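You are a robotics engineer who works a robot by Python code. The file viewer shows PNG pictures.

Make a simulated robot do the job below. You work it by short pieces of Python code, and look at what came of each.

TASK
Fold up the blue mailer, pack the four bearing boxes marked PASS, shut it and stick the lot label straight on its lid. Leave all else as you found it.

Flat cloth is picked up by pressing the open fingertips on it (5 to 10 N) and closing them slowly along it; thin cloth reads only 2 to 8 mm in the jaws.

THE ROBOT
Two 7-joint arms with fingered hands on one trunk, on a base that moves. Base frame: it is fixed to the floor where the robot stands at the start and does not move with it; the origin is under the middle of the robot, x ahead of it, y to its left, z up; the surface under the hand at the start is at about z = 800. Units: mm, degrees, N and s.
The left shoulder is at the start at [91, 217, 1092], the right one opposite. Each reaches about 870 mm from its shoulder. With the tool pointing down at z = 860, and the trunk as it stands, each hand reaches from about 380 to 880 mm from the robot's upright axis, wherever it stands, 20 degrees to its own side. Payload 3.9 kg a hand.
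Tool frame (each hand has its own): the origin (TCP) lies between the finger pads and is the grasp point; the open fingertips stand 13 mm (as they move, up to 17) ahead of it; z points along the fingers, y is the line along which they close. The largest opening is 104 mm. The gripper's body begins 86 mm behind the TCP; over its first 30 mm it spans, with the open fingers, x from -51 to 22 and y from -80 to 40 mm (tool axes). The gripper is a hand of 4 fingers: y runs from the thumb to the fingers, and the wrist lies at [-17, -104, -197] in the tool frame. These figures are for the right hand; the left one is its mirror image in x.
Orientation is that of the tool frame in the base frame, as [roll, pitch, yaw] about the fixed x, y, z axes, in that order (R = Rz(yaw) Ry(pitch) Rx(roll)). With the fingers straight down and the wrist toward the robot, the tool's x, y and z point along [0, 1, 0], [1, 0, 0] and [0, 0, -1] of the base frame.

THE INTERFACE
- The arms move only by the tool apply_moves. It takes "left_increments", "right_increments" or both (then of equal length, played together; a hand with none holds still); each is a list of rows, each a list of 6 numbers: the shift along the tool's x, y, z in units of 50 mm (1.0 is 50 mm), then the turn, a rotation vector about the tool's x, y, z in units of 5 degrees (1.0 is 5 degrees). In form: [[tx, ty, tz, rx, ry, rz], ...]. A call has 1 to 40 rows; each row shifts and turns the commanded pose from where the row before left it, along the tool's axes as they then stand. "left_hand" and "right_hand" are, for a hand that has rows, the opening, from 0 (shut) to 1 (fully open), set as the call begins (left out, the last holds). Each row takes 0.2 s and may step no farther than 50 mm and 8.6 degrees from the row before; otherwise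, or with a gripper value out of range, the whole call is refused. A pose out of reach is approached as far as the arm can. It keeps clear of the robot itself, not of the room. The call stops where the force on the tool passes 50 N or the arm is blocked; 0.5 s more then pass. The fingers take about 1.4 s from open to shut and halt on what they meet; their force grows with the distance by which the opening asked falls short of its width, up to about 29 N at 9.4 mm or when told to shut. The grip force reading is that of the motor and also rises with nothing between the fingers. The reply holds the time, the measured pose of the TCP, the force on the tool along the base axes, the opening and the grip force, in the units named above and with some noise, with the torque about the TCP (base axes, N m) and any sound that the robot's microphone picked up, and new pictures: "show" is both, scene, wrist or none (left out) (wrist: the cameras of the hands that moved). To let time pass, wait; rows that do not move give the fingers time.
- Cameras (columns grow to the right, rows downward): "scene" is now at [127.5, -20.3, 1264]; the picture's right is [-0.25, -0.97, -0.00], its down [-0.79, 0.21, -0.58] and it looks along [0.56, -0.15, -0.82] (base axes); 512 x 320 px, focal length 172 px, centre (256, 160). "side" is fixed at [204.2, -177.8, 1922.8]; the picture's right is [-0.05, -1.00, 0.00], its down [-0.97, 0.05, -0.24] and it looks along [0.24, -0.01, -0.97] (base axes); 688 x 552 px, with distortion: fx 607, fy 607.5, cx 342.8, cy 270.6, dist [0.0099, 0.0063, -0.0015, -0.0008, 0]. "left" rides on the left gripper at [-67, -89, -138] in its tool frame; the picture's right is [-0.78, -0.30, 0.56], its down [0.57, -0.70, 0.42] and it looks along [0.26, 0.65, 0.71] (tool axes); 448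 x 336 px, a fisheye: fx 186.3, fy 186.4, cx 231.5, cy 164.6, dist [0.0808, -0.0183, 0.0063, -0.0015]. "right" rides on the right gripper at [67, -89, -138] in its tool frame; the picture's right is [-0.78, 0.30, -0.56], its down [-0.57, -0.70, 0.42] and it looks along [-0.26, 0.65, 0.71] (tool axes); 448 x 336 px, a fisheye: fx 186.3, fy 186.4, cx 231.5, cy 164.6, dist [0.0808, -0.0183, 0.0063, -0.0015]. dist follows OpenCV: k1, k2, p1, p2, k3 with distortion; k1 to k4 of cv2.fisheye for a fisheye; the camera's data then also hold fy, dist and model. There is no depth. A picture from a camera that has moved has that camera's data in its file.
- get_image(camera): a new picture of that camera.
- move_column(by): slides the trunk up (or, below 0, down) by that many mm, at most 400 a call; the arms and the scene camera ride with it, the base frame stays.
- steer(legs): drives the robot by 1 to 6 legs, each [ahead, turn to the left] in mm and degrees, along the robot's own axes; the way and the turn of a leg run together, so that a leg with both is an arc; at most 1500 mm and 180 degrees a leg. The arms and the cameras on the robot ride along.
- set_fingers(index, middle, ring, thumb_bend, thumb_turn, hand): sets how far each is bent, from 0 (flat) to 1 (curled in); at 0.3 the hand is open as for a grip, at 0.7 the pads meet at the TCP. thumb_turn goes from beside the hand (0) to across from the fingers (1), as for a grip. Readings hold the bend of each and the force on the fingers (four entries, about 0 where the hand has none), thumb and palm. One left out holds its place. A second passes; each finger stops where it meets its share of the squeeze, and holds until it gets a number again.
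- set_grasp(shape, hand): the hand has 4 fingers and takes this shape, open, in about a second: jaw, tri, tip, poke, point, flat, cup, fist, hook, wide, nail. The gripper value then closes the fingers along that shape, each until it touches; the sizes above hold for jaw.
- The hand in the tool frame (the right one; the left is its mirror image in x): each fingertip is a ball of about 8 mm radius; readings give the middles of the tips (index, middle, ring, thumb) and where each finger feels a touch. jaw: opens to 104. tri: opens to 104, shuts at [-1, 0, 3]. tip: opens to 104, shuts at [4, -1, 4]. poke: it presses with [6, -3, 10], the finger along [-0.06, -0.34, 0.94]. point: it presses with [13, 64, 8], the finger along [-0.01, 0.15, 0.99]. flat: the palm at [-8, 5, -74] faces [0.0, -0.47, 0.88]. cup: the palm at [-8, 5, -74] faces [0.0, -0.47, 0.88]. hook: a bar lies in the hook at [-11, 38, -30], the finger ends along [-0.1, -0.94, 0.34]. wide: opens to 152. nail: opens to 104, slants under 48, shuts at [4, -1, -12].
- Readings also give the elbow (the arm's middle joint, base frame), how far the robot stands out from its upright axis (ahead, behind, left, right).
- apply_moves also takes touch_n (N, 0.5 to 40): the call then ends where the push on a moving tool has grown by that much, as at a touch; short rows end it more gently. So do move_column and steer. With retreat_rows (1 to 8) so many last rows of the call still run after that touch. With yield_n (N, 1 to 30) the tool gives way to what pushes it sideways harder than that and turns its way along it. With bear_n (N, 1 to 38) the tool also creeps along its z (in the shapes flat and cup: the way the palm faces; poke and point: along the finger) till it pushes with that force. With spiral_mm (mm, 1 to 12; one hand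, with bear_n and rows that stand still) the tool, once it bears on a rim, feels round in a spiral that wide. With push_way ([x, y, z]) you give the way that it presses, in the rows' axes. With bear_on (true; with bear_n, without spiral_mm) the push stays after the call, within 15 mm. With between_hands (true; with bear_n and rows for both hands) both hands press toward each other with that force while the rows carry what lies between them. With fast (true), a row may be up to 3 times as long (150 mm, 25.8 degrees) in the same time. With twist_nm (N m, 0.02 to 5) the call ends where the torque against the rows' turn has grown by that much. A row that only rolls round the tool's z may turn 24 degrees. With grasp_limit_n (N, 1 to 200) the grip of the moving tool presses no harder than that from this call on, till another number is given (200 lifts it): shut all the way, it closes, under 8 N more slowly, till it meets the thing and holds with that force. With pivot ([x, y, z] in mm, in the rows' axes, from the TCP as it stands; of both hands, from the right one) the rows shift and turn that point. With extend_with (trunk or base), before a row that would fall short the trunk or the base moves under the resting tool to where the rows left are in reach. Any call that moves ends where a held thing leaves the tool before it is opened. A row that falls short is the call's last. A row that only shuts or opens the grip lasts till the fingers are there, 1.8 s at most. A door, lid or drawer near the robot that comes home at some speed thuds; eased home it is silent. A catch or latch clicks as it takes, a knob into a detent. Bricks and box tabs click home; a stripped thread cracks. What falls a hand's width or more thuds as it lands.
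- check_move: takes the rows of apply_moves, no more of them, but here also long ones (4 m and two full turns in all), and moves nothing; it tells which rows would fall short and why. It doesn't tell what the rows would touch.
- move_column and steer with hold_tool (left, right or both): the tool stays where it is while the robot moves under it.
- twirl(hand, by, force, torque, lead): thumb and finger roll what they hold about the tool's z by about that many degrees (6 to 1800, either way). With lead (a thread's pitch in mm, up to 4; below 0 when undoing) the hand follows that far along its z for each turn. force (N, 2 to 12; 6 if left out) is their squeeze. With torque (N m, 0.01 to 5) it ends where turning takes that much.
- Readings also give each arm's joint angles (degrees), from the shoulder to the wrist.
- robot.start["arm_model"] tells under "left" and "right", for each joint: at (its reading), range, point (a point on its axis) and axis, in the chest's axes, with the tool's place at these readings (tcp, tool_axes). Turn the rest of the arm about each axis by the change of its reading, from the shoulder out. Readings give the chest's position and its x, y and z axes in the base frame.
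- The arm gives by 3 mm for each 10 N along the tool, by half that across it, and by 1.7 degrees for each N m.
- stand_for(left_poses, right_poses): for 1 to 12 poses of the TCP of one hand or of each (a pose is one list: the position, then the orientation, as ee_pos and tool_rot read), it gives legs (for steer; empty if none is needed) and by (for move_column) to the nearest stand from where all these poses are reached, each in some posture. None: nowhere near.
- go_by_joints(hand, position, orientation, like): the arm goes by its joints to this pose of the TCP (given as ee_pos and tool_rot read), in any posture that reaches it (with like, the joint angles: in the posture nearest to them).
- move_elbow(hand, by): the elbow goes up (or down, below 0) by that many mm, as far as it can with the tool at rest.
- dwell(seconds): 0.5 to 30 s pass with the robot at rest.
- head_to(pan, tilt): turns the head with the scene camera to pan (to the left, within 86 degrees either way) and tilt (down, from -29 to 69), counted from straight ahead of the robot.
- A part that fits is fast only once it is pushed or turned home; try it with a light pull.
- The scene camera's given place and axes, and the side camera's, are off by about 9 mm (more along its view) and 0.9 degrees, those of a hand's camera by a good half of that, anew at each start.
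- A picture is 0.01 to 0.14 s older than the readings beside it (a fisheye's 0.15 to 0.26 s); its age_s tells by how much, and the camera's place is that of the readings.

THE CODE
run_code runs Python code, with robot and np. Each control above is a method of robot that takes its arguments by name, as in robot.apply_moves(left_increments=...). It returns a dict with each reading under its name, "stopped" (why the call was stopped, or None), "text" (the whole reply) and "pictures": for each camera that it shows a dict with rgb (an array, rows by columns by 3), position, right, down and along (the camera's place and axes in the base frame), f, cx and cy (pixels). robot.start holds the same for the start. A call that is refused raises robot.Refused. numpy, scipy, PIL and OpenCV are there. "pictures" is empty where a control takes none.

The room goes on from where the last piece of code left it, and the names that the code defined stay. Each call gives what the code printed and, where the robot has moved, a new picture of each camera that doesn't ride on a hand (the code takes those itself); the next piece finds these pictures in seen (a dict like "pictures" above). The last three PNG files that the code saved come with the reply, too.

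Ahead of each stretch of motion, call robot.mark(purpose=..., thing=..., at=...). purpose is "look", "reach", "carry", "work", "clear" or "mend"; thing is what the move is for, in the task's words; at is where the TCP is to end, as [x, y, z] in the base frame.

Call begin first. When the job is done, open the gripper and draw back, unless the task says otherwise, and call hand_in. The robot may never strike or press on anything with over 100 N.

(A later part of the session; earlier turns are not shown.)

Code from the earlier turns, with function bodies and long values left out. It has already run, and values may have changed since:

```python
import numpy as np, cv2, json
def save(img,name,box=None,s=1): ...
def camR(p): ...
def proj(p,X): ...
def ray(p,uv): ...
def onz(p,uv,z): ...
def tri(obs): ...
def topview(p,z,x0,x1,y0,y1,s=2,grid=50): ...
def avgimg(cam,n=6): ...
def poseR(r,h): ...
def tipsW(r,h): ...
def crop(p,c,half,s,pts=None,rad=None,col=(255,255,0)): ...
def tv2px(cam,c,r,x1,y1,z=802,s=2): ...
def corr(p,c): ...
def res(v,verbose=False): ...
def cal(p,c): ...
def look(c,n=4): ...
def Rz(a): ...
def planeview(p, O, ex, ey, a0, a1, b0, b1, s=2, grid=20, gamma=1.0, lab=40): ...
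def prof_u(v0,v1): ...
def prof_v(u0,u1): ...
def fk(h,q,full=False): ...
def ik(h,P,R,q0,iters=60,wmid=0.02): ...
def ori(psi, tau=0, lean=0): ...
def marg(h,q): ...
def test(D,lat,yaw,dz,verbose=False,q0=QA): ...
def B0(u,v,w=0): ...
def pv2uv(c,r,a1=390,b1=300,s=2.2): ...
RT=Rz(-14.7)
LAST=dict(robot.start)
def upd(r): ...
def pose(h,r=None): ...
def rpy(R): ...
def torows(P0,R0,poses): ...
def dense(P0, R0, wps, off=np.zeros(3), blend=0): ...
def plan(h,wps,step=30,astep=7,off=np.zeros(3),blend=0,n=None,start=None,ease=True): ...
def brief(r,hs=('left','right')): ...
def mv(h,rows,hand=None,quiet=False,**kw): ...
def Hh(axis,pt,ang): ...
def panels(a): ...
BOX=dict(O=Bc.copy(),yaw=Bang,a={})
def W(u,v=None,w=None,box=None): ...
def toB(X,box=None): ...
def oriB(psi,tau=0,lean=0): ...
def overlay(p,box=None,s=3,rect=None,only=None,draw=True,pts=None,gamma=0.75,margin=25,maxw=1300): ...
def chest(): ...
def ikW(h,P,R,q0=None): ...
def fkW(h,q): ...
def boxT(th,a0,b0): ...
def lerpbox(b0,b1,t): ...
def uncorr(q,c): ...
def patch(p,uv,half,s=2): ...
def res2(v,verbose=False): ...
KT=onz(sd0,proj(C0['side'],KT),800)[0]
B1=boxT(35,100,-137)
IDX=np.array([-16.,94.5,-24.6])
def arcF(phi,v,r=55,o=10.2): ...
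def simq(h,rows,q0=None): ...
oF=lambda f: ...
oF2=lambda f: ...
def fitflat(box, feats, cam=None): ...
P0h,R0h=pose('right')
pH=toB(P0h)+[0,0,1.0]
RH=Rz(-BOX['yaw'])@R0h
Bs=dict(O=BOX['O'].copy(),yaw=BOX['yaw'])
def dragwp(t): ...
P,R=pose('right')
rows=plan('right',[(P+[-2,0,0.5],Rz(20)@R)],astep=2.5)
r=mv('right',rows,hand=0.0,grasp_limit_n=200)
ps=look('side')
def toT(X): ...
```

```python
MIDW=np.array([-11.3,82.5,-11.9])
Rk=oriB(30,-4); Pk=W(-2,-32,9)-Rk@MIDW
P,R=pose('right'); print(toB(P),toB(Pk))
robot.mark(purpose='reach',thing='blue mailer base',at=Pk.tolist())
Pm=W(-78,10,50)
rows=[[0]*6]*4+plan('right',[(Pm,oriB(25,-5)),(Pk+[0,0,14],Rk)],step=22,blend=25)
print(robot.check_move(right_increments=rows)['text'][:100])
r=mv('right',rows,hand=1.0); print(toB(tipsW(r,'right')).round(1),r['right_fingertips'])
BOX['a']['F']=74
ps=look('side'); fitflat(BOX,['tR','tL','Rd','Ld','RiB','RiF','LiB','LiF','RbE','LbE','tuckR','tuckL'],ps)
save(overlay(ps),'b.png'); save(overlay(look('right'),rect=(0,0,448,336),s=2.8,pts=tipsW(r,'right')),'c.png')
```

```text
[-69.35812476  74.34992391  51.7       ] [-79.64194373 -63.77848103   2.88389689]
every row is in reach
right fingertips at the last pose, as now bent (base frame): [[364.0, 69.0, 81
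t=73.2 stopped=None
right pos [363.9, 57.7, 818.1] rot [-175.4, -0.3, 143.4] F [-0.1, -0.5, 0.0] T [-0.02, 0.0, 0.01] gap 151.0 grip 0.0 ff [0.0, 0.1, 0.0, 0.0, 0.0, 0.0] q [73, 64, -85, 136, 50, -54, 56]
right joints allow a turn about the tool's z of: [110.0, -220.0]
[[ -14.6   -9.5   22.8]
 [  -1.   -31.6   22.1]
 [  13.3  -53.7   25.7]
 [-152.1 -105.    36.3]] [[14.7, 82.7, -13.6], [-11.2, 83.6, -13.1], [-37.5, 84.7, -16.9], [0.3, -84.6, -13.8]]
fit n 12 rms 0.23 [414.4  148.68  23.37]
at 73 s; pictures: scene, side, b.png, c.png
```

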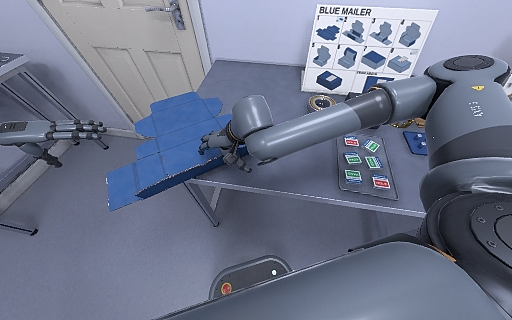

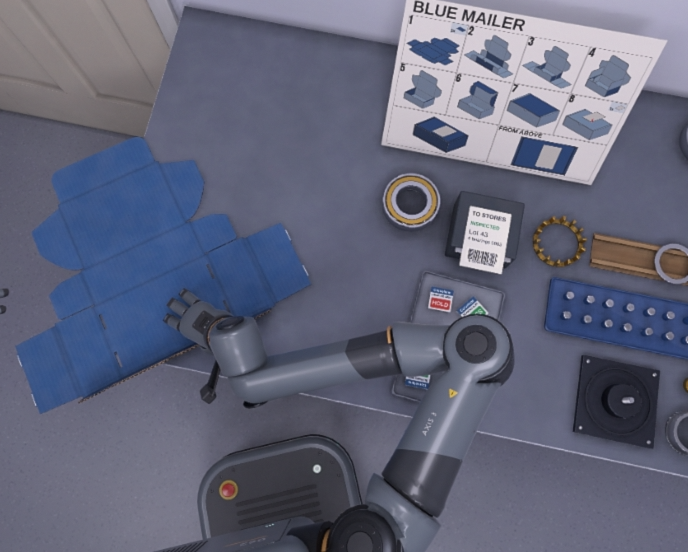

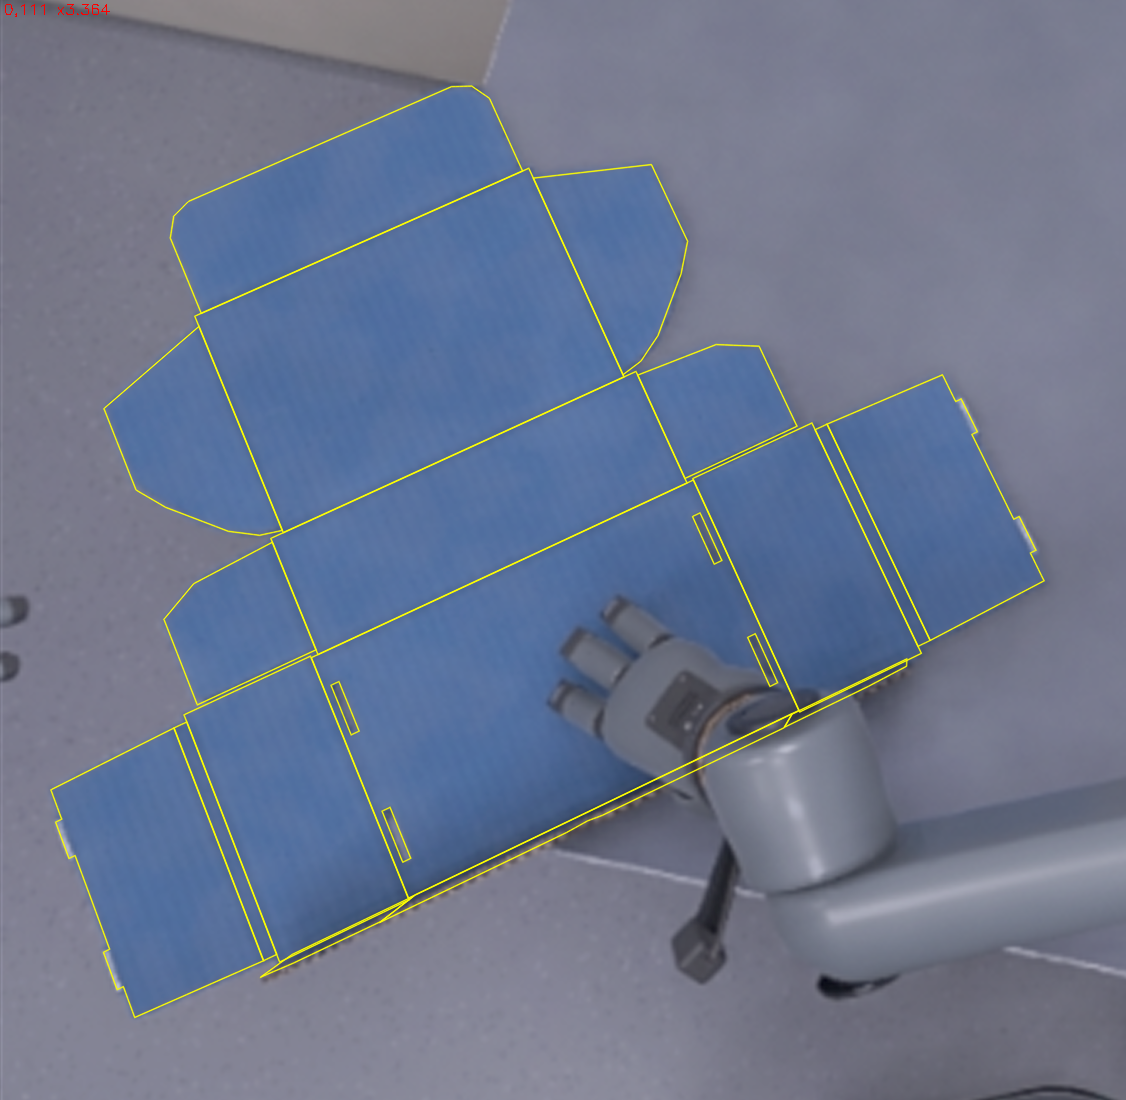

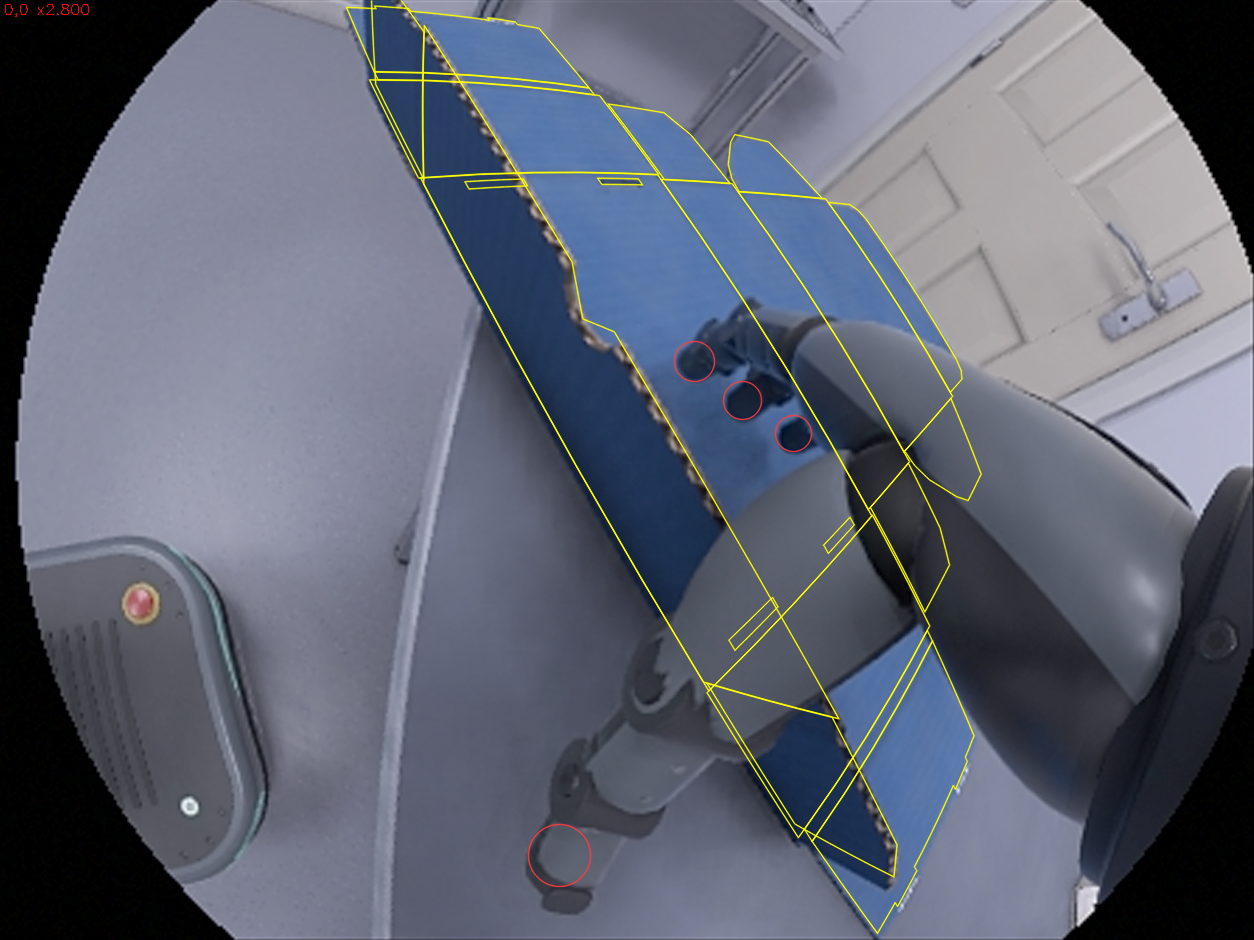

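```python
P,R=pose('right')
robot.mark(purpose='work',thing='blue mailer base',at=(P-[0,0,16]).tolist())
r=mv('right',plan('right',[(W(-2,-32,9.5)-oriB(30,-4,-1.5)@MIDW,oriB(30,-4,-1.5))],step=7,ease=False),quiet=True)
r=mv('right',[[0]*6]*5,bear_n=20,bear_on=True); print(toB(tipsW(r,'right')).round(1))
def arcB(phi,v,r=52,o=10.8):
    f=np.radians(phi); return np.array([74+r*np.cos(f)+o*np.sin(f),v,-1.2+r*np.sin(f)-o*np.cos(f)])
oB=lambda f: oriB(-93,np.interp(f,[0,25,95,135],[29,28,0,-3]))
print('edge',toT(W(126,88,0)),toT(W(153,76,0)))
app=[(W(135,225,20),oriB(-92,24)),(W(132,212,-32),oB(0)),(W(127,98,-24),oB(0))]
arc=[(W(arcB(f,98 if f<25 else 94)),oB(f)) for f in range(0,136,9)]
rows=plan('left',app+arc,off=IDX,blend=15,step=30)
print(robot.check_move(left_increments=rows)['text'][:300]); print(simq('left',rows))
robot.mark(purpose='reach',thing='blue mailer back wall',at=(W(arcB(0,98))-oB(0)@IDX).tolist())
r=mv('left',plan('left',app,off=IDX,blend=22,step=30)); print(toB(tipsW(r,'left')).round(1))
save(overlay(look('left'),rect=(0,0,448,336),s=2.8,pts=tipsW(r,'left')),'c.png')
```

```text
t=75.6 stopped=None
right pos [367.1, 59.0, 796.4] rot [-179.3, 2.2, 143.5] F [-3.9, -4.6, 15.5] T [1.09, -0.93, -0.13] gap 151.9 grip 0.0 ff [0.5, 15.0, 0.0, 0.0, 0.0, 0.0] q [68, 63, -87, 135, 38, -53, 59]
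left_mean force: [0.15, -0.01, 0.09]
right_mean force: [-1.57, -3.22, 9.89]
right_still pressing with: 20
right_touch: [[15.5, 83.2, -7.9], [-7.1, 90.0, -6.9], None, None]
right joints allow a turn about the tool's z of: [110.0, -220.0]
[[ -15.    -8.3    7.5]
 [  -0.4  -29.9    8.8]
 [  12.9  -52.8   11.4]
 [-152.4 -105.2    8.9]]
edge [133.17769765   6.82042824] [161.83316817  14.02209538]
left hand would fall short: row 7 (row 7: the arm is stretched; short by 26.0 mm and 2.0 degrees; another posture of the arm reaches the last pose; with extend_with the robot looks for a place from which the rows are in reach)
left fingertips at the last pose, as now bent (base frame): [[417.0, 253.
([(23, 0), (23, 0), (22, 0), (20, 0), (18, 0), (14, 1), (15, 10), (19, 0), (23, 0), (26, 0), (29, 0), (30, 0), (33, 0), (35, 0), (37, 0), (39, 0), (40, 0), (39, 0)], array([ 34.,  72., -29., 105., 104., -74., -48.]))
t=77.8 stopped=None
left pos [439.8, 472.3, 728.0] rot [152.7, 0.0, 20.6] F [0.1, 0.5, 0.0] T [-0.01, 0.01, 0.02] gap 143.2 grip 0.1 ff [0.1, 0.1, 0.0, 0.1, 0.0, 0.0] q [50, 41, 1, 23, 93, -101, -103]
left hand out of reach, approached as far as the arm can: row 7 (row 7: the arm is stretched; short by 22.0 mm and 2.0 degrees)
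right_still pressing with: 20
right_touch: [[15.6, 81.9, -6.6], [-7.5, 90.0, -6.0], None, None]
left joints allow a turn about the tool's z of: [0.0, -240.0]
[[ 132.2  215.2   -9.1]
 [ 158.8  201.7   -9.7]
 [ 187.2  210.5  -10. ]
 [ 153.9  340.4 -102.7]]
at 78 s; pictures: scene, side, c.png
```

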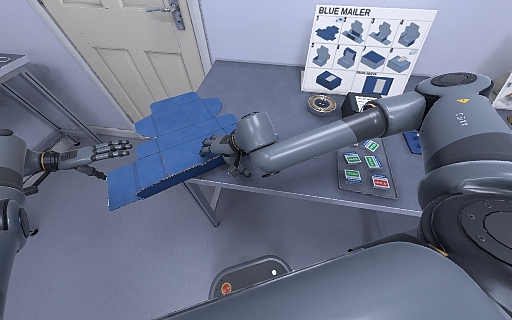

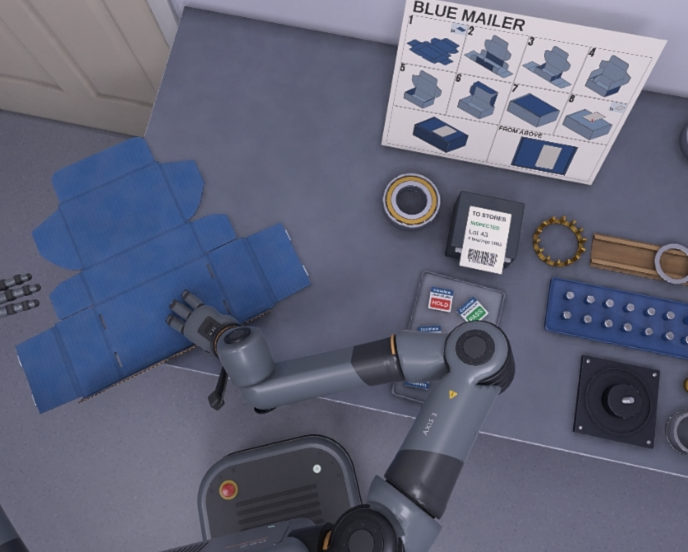

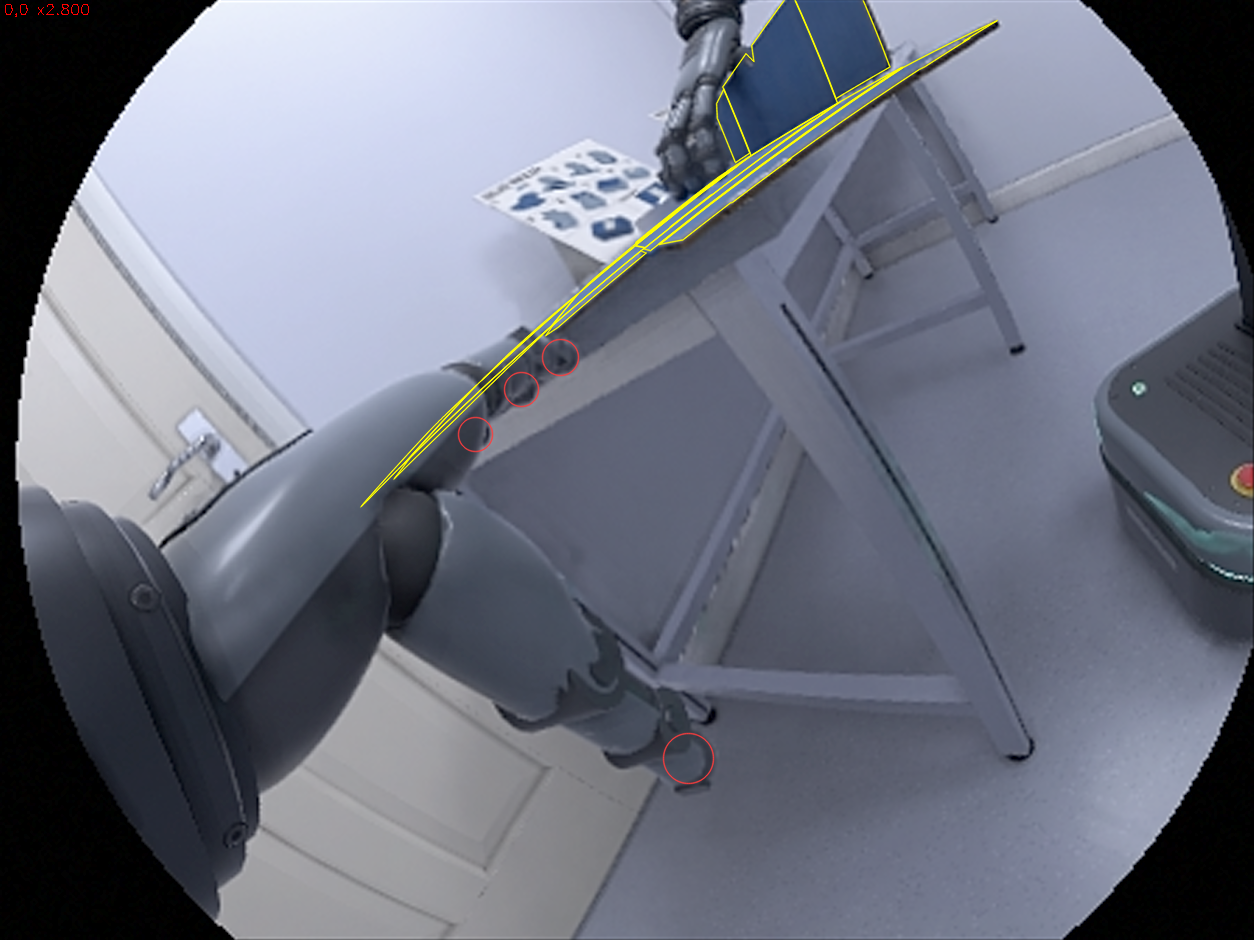

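```python
def mvc(h,rows,hand=None,**kw):
    t=robot.check_move(**{h+'_increments':rows})['text']
    if not t.startswith('every row'):
        print('NOT RUN:',t[:400]); raise RuntimeError('short')
    return mv(h,rows,hand,**kw)
print(LAST['right_wrist_force'],LAST['right_finger forces'])
app=[(W(128,200,-22),oriB(-90,21)),(W(126,150,-25),oriB(-92,25)),(W(126,98,-23),oB(0))]
rows=plan('left',app,off=IDX,blend=10,step=22,astep=4)
r=mvc('left',rows); print(toB(tipsW(r,'left')).round(1),r['right_wrist_force'],r['right_finger forces'])
```

```text
[-2.6, -5.8, 21.1] [0.6, 19.5, 0.0, 0.2, 0.1, 0.0]
t=80.0 stopped=None
left pos [481.8, 362.0, 712.5] rot [151.2, -0.1, 20.1] F [-1.0, 0.2, -0.4] T [-0.02, -0.03, -0.03] gap 143.2 grip 0.2 ff [0.1, 0.6, 0.1, 0.0, 0.0, 0.1] q [36, 32, 1, 52, 94, -91, -88]
left_touch: [None, [14.9, 79.0, -57.8], None, None]
right_still pressing with: 20
right_touch: [[14.9, 81.7, -7.0], [-7.3, 89.7, -6.4], None, None]
left joints allow a turn about the tool's z of: [20.0, -240.0]
[[ 126.4   99.2  -22.7]
 [ 152.8   85.5  -23. ]
 [ 181.1   92.7  -21.9]
 [ 149.1  221.7 -119.6]] [-1.5, -3.5, 19.4] [0.2, 19.6, 0.0, 0.1, 0.0, 0.1]
at 80 s; pictures: scene, side
```

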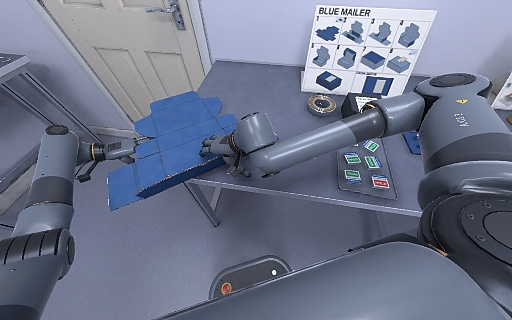

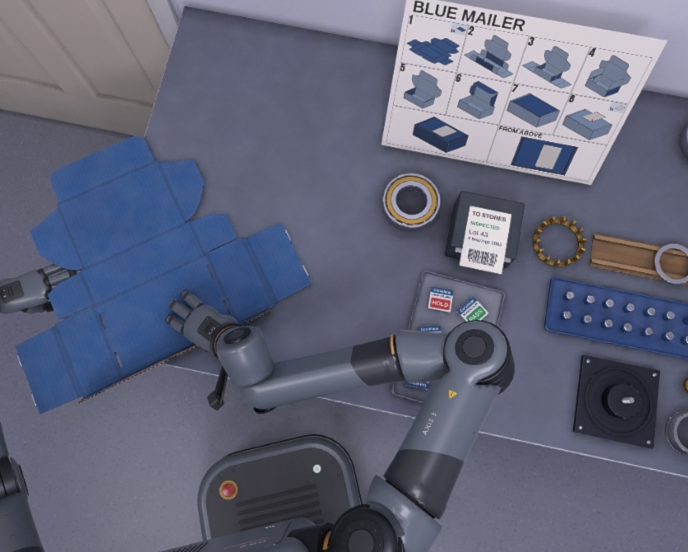

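```python
oB=lambda f: oriB(-94,np.interp(f,[-10,10,30,95,135],[29,31,29,0,-3]))
robot.mark(purpose='work',thing='blue mailer back wall',at=(W(arcB(135,92))-oB(135)@IDX).tolist())
rows=plan('left',[(W(arcB(f,98 if f<20 else 90,r=54)),oB(f)) for f in range(0,81,10)],off=IDX,step=9,astep=4,ease=False)
r=mvc('left',rows); print(toB(tipsW(r,'left')).round(1),r['right_wrist_force'],r['right_finger forces'])
BOX['a'].update(B=80)
save(overlay(look('scene')),'a.png');save(overlay(look('side')),'b.png'); save(overlay(look('left'),rect=(0,0,448,336),s=2.8,pts=tipsW(r,'left')),'c.png')
```

```text
t=83.3 stopped=None
left pos [450.4, 361.4, 816.5] rot [173.6, 0.2, 20.0] F [3.1, 2.2, -2.5] T [0.09, 0.13, 0.23] gap 138.8 grip 2.0 ff [4.1, 0.0, 0.0, 0.1, 0.1, 0.0] q [31, 43, -5, 88, 86, -94, -57]
left_touch: [[-23.0, 76.7, -34.0], None, None, None]
right_still pressing with: 20
right_touch: [[15.2, 82.1, -6.8], [-6.9, 89.2, -6.0], None, None]
left joints allow a turn about the tool's z of: [130.0, -180.0]
[[ 95.9  92.8  43. ]
 [123.2  77.6  45. ]
 [151.3  85.1  48.1]
 [120.5 241.    6.8]] [0.9, -3.5, 22.0] [0.3, 20.4, 0.0, 0.0, 0.0, 0.0]
at 83 s; pictures: scene, side, a.png, b.png, c.png
```

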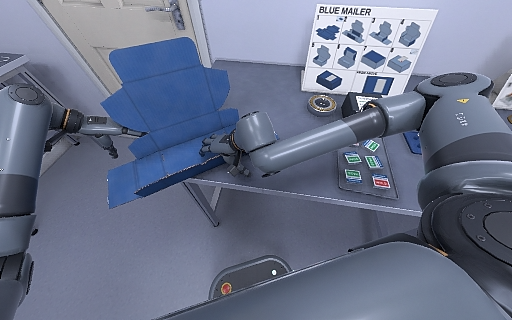

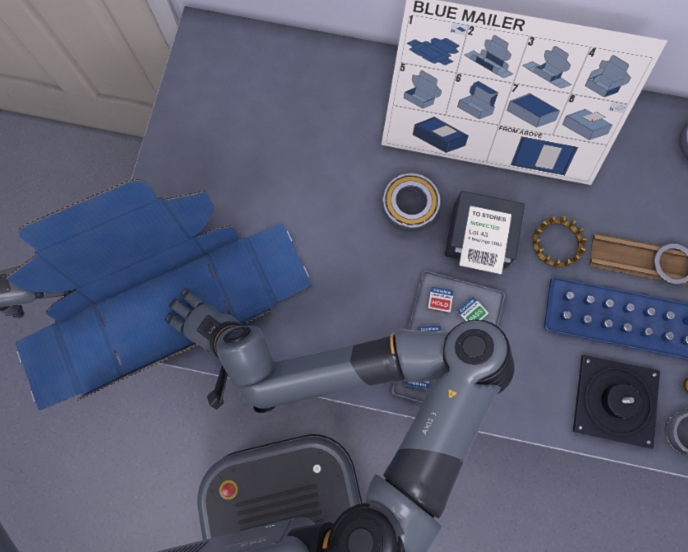

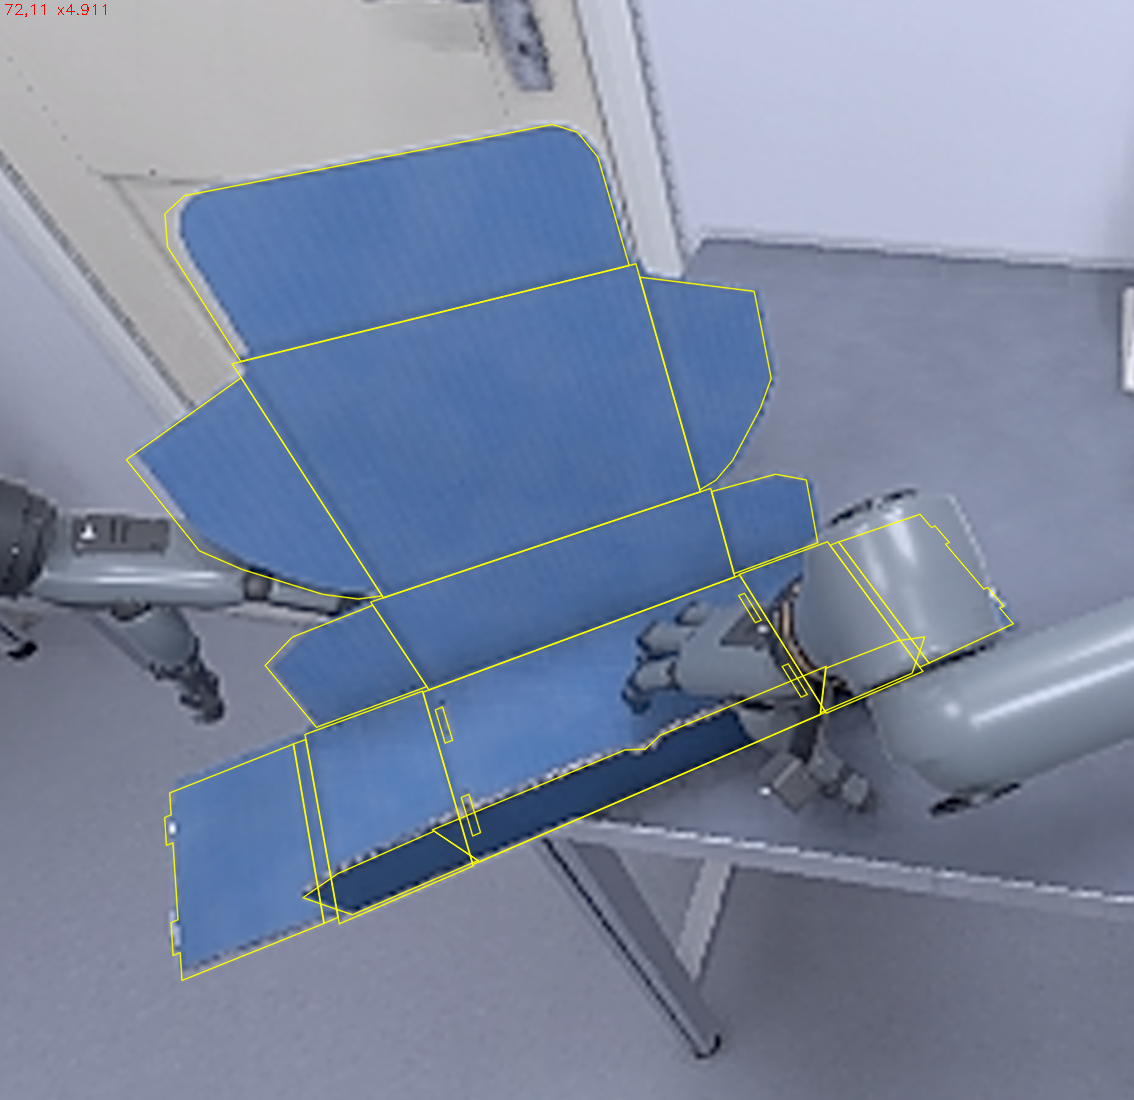

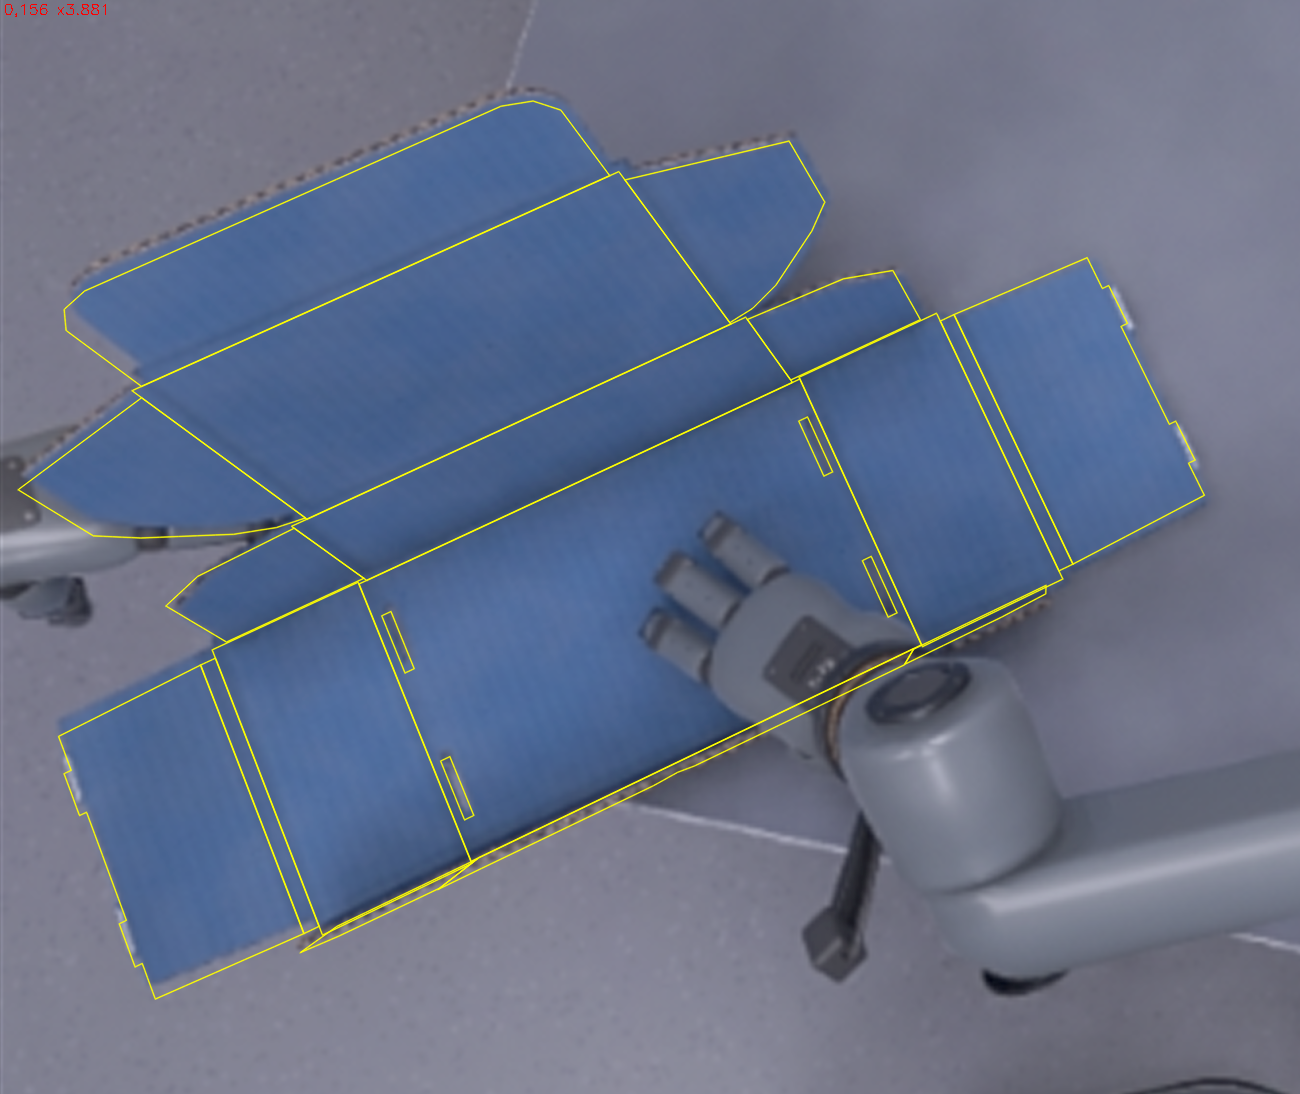

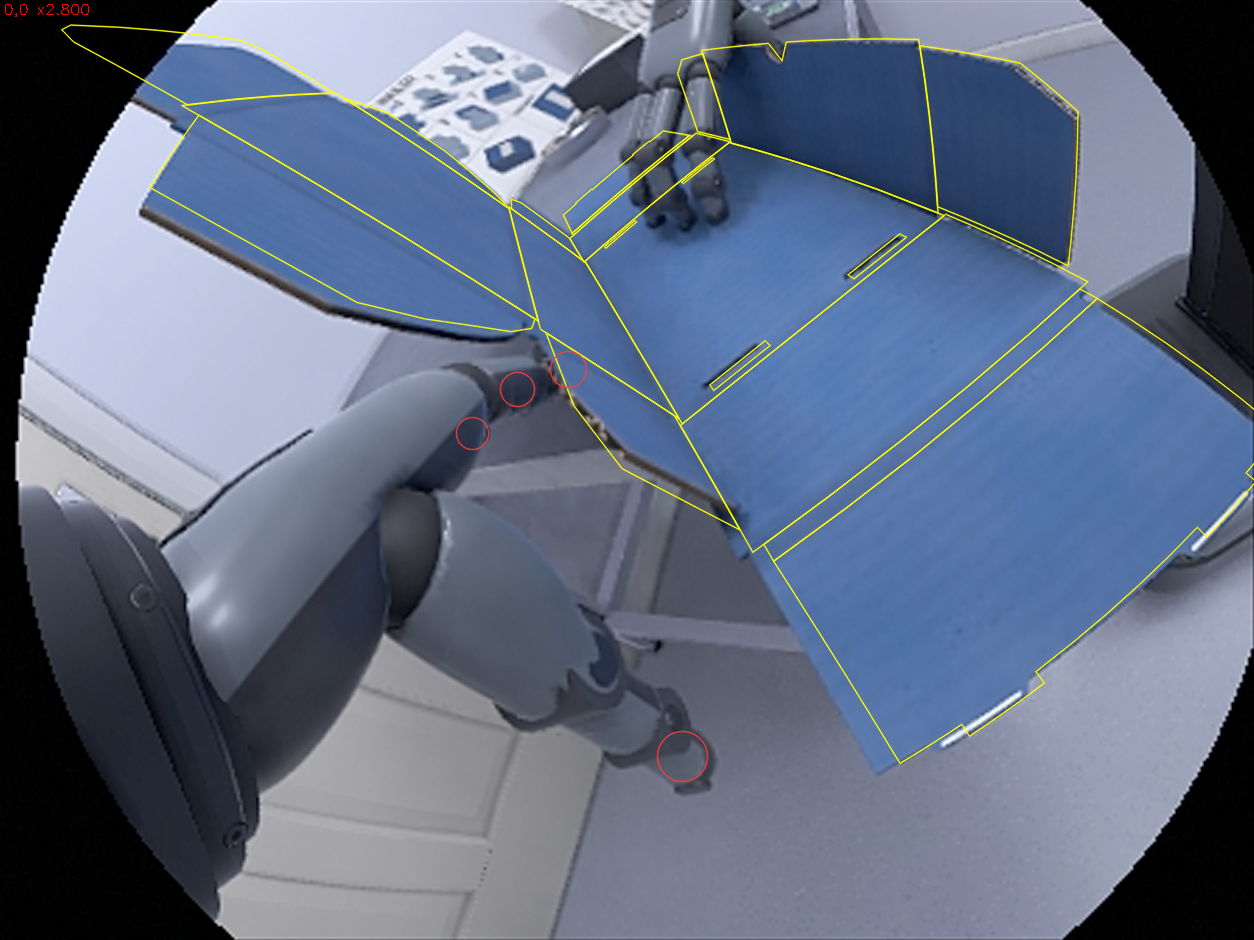

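```python
BOX['yaw']-=0.8; BOX['O']+=np.array([0.5,0.3,0])
oB=lambda f: oriB(-94,np.interp(f,[80,100,135,150],[6,0,-4,-7]))
rows=plan('left',[(W(arcB(f,90,r=55,o=10)),oB(f)) for f in range(90,147,7)],off=IDX,step=5,astep=4,ease=False)
r=mvc('left',rows,touch_n=7); print(toB(tipsW(r,'left')).round(1),r['right_wrist_force'],r['right_finger forces'])
BOX['a'].update(B=135)
save(overlay(look('scene')),'a.png');save(overlay(look('side')),'b.png'); save(overlay(look('left'),rect=(0,0,448,336),s=2.8,pts=tipsW(r,'left')),'c.png')
```

```text
t=86.7 stopped=None
left pos [396.1, 339.3, 828.6] rot [-175.0, 0.0, 18.7] F [3.8, -0.6, 4.2] T [-0.39, 0.01, 0.46] gap 150.9 grip 2.8 ff [5.6, 0.0, 0.1, 0.0, 0.1, 0.0] q [25, 47, -7, 106, 82, -97, -46]
left_touch: [[-21.0, 102.2, -27.9], None, None, None]
right_still pressing with: 20
right_touch: [None, [-6.4, 89.5, -6.5], None, None]
left joints allow a turn about the tool's z of: [150.0, -160.0]
[[ 31.4  80.5  49.2]
 [ 60.1  75.4  36.2]
 [ 88.2  82.   41.2]
 [ 59.4 243.2  30.9]] [1.4, -2.7, 20.0] [0.3, 20.0, 0.0, 0.0, 0.0, 0.0]
at 87 s; pictures: scene, side, a.png, b.png, c.png
```

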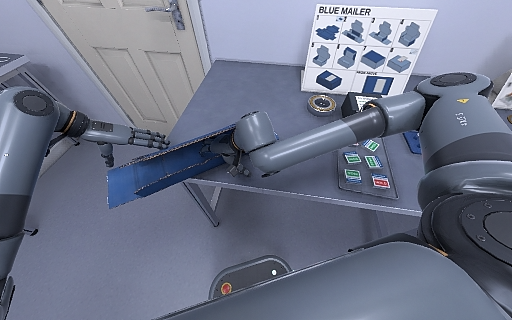

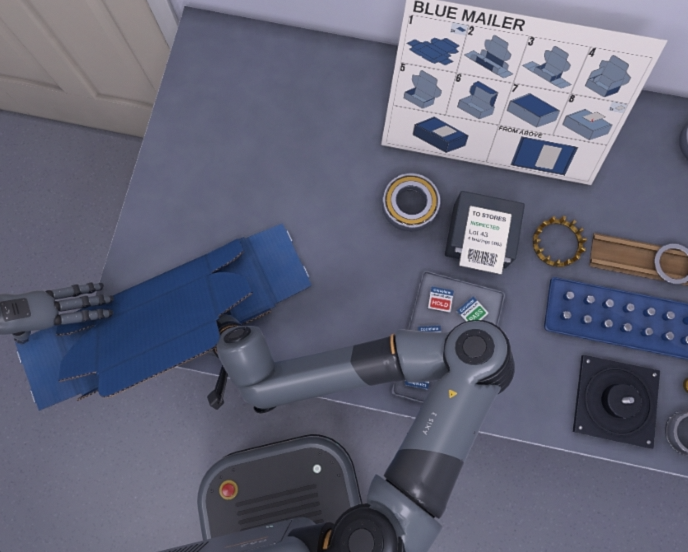

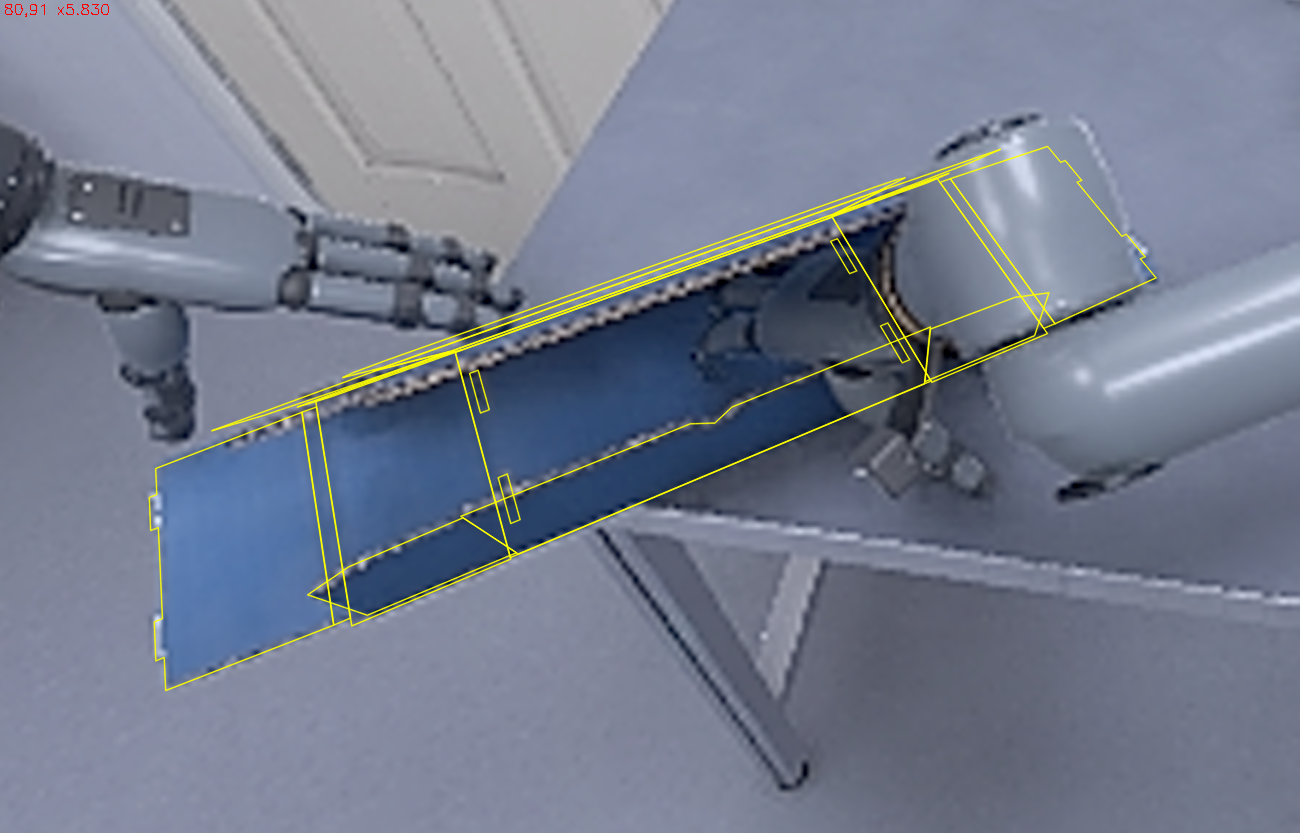

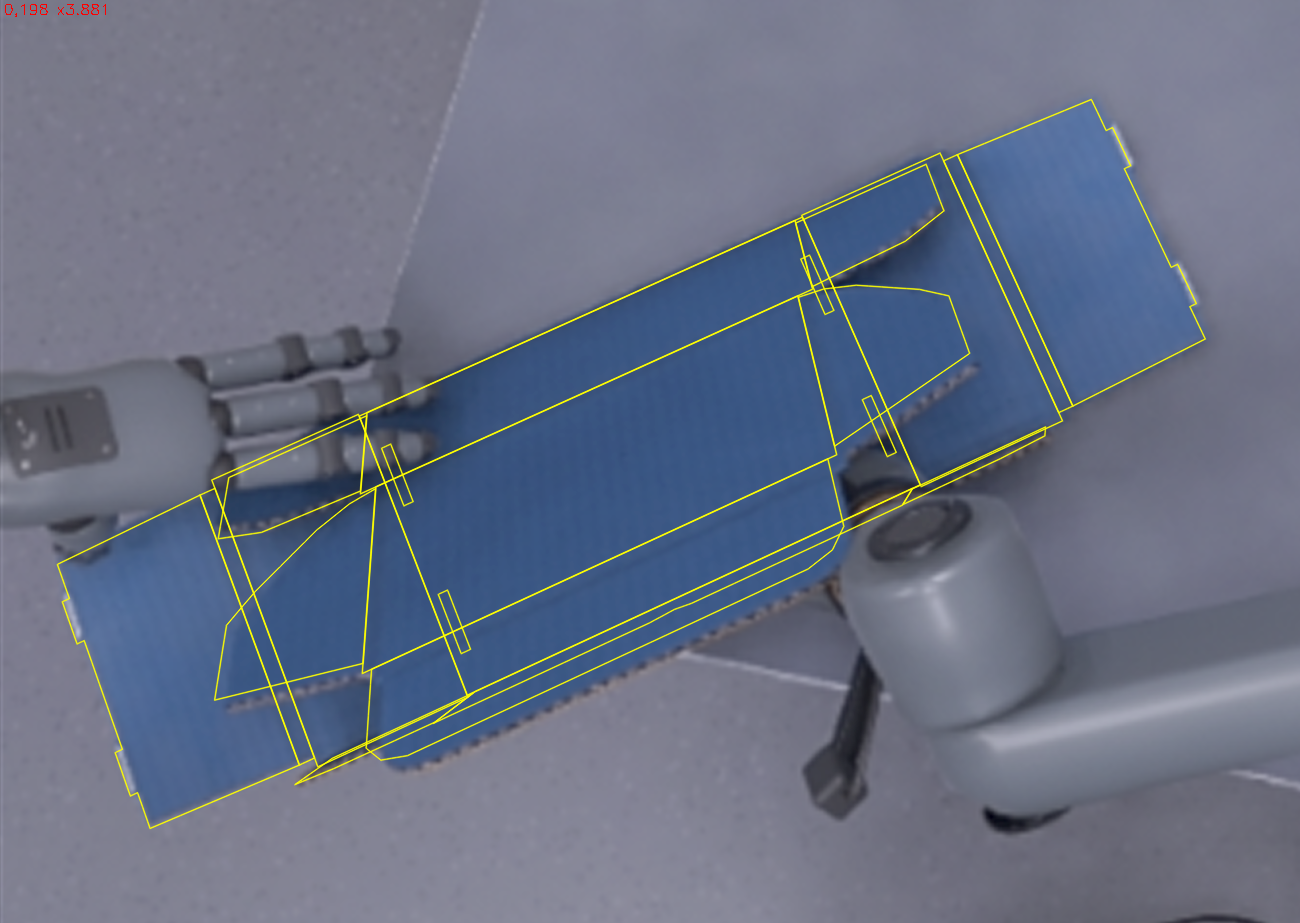

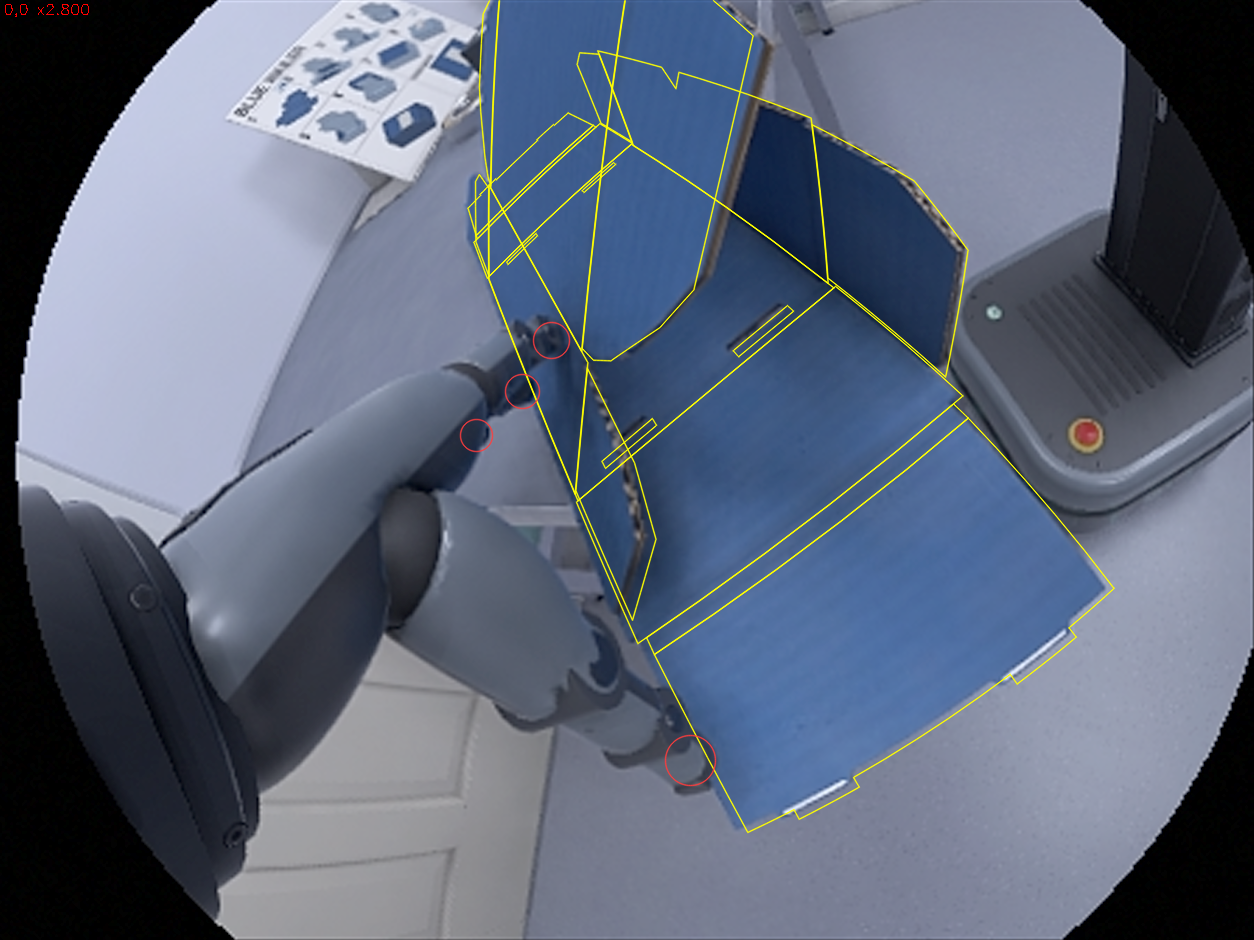

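```python
def earpt(which,s,phi,eps,r=40,h=50,o=10.5):
    # which: +1 back, -1 front; s: +1 left, -1 right
    f,e=np.radians(phi),np.radians(eps)
    H=np.array([74.*which,112.*s,-1.2]); d=np.array([which*np.cos(f),0,np.sin(f)]); n=np.array([-which*np.sin(f),0,np.cos(f)]); vv=np.array([0,s,0.])
    return H+r*d+h*(np.cos(e)*vv+np.sin(e)*n)+o*(np.sin(e)*vv-np.cos(e)*n)
wps=[(W(arcB(f,v,r=55,o=11)),oriB(-93,t)) for f,v,t in [(130,88,-4),(115,88,-2),(100,90,0),(85,92,0),(70,95,0),(58,105,0)]]+[(W(earpt(1,1,68,-10,r=42,h=52,o=12)),oriB(-93,0))]
robot.mark(purpose='reach',thing='blue mailer left back ear',at=(wps[-1][0]-wps[-1][1]@IDX).tolist())
r=mvc('left',plan('left',wps,off=IDX,step=14,blend=8))
r=upd(robot.set_fingers(middle=0.9,ring=0.9,hand='left')); print(toB(tipsW(r,'left')).round(1),r['left_bend'],r['right_finger forces'])
BOX['a'].update(B=70)
save(overlay(look('scene')),'a.png');save(overlay(look('side')),'b.png'); save(overlay(look('left'),rect=(0,0,448,336),s=2.8,pts=tipsW(r,'left')),'c.png')
```

```text
t=90.0 stopped=None
left pos [436.2, 435.7, 806.0] rot [-179.2, 0.0, 19.1] F [-0.2, 0.2, -0.1] T [-0.02, 0.06, 0.01] gap 143.4 grip 0.3 ff [0.2, 0.1, 0.0, 0.0, 0.1, 0.0] q [33, 48, -6, 80, 85, -98, -65]
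right_still pressing with: 20
right_touch: [None, [-6.6, 89.1, -5.7], None, None]
left joints allow a turn about the tool's z of: [120.0, -270.0]
[[106.4 162.   27.6]
 [137.3 200.4  -6.4]
 [160.2 203.4  -2. ]
 [132.9 317.    3.8]] [0.0, 0.31, 0.34, 0.35, 0.98] [0.2, 19.8, 0.1, 0.1, 0.0, 0.1]
at 91 s; pictures: scene, side, a.png, b.png, c.png
```

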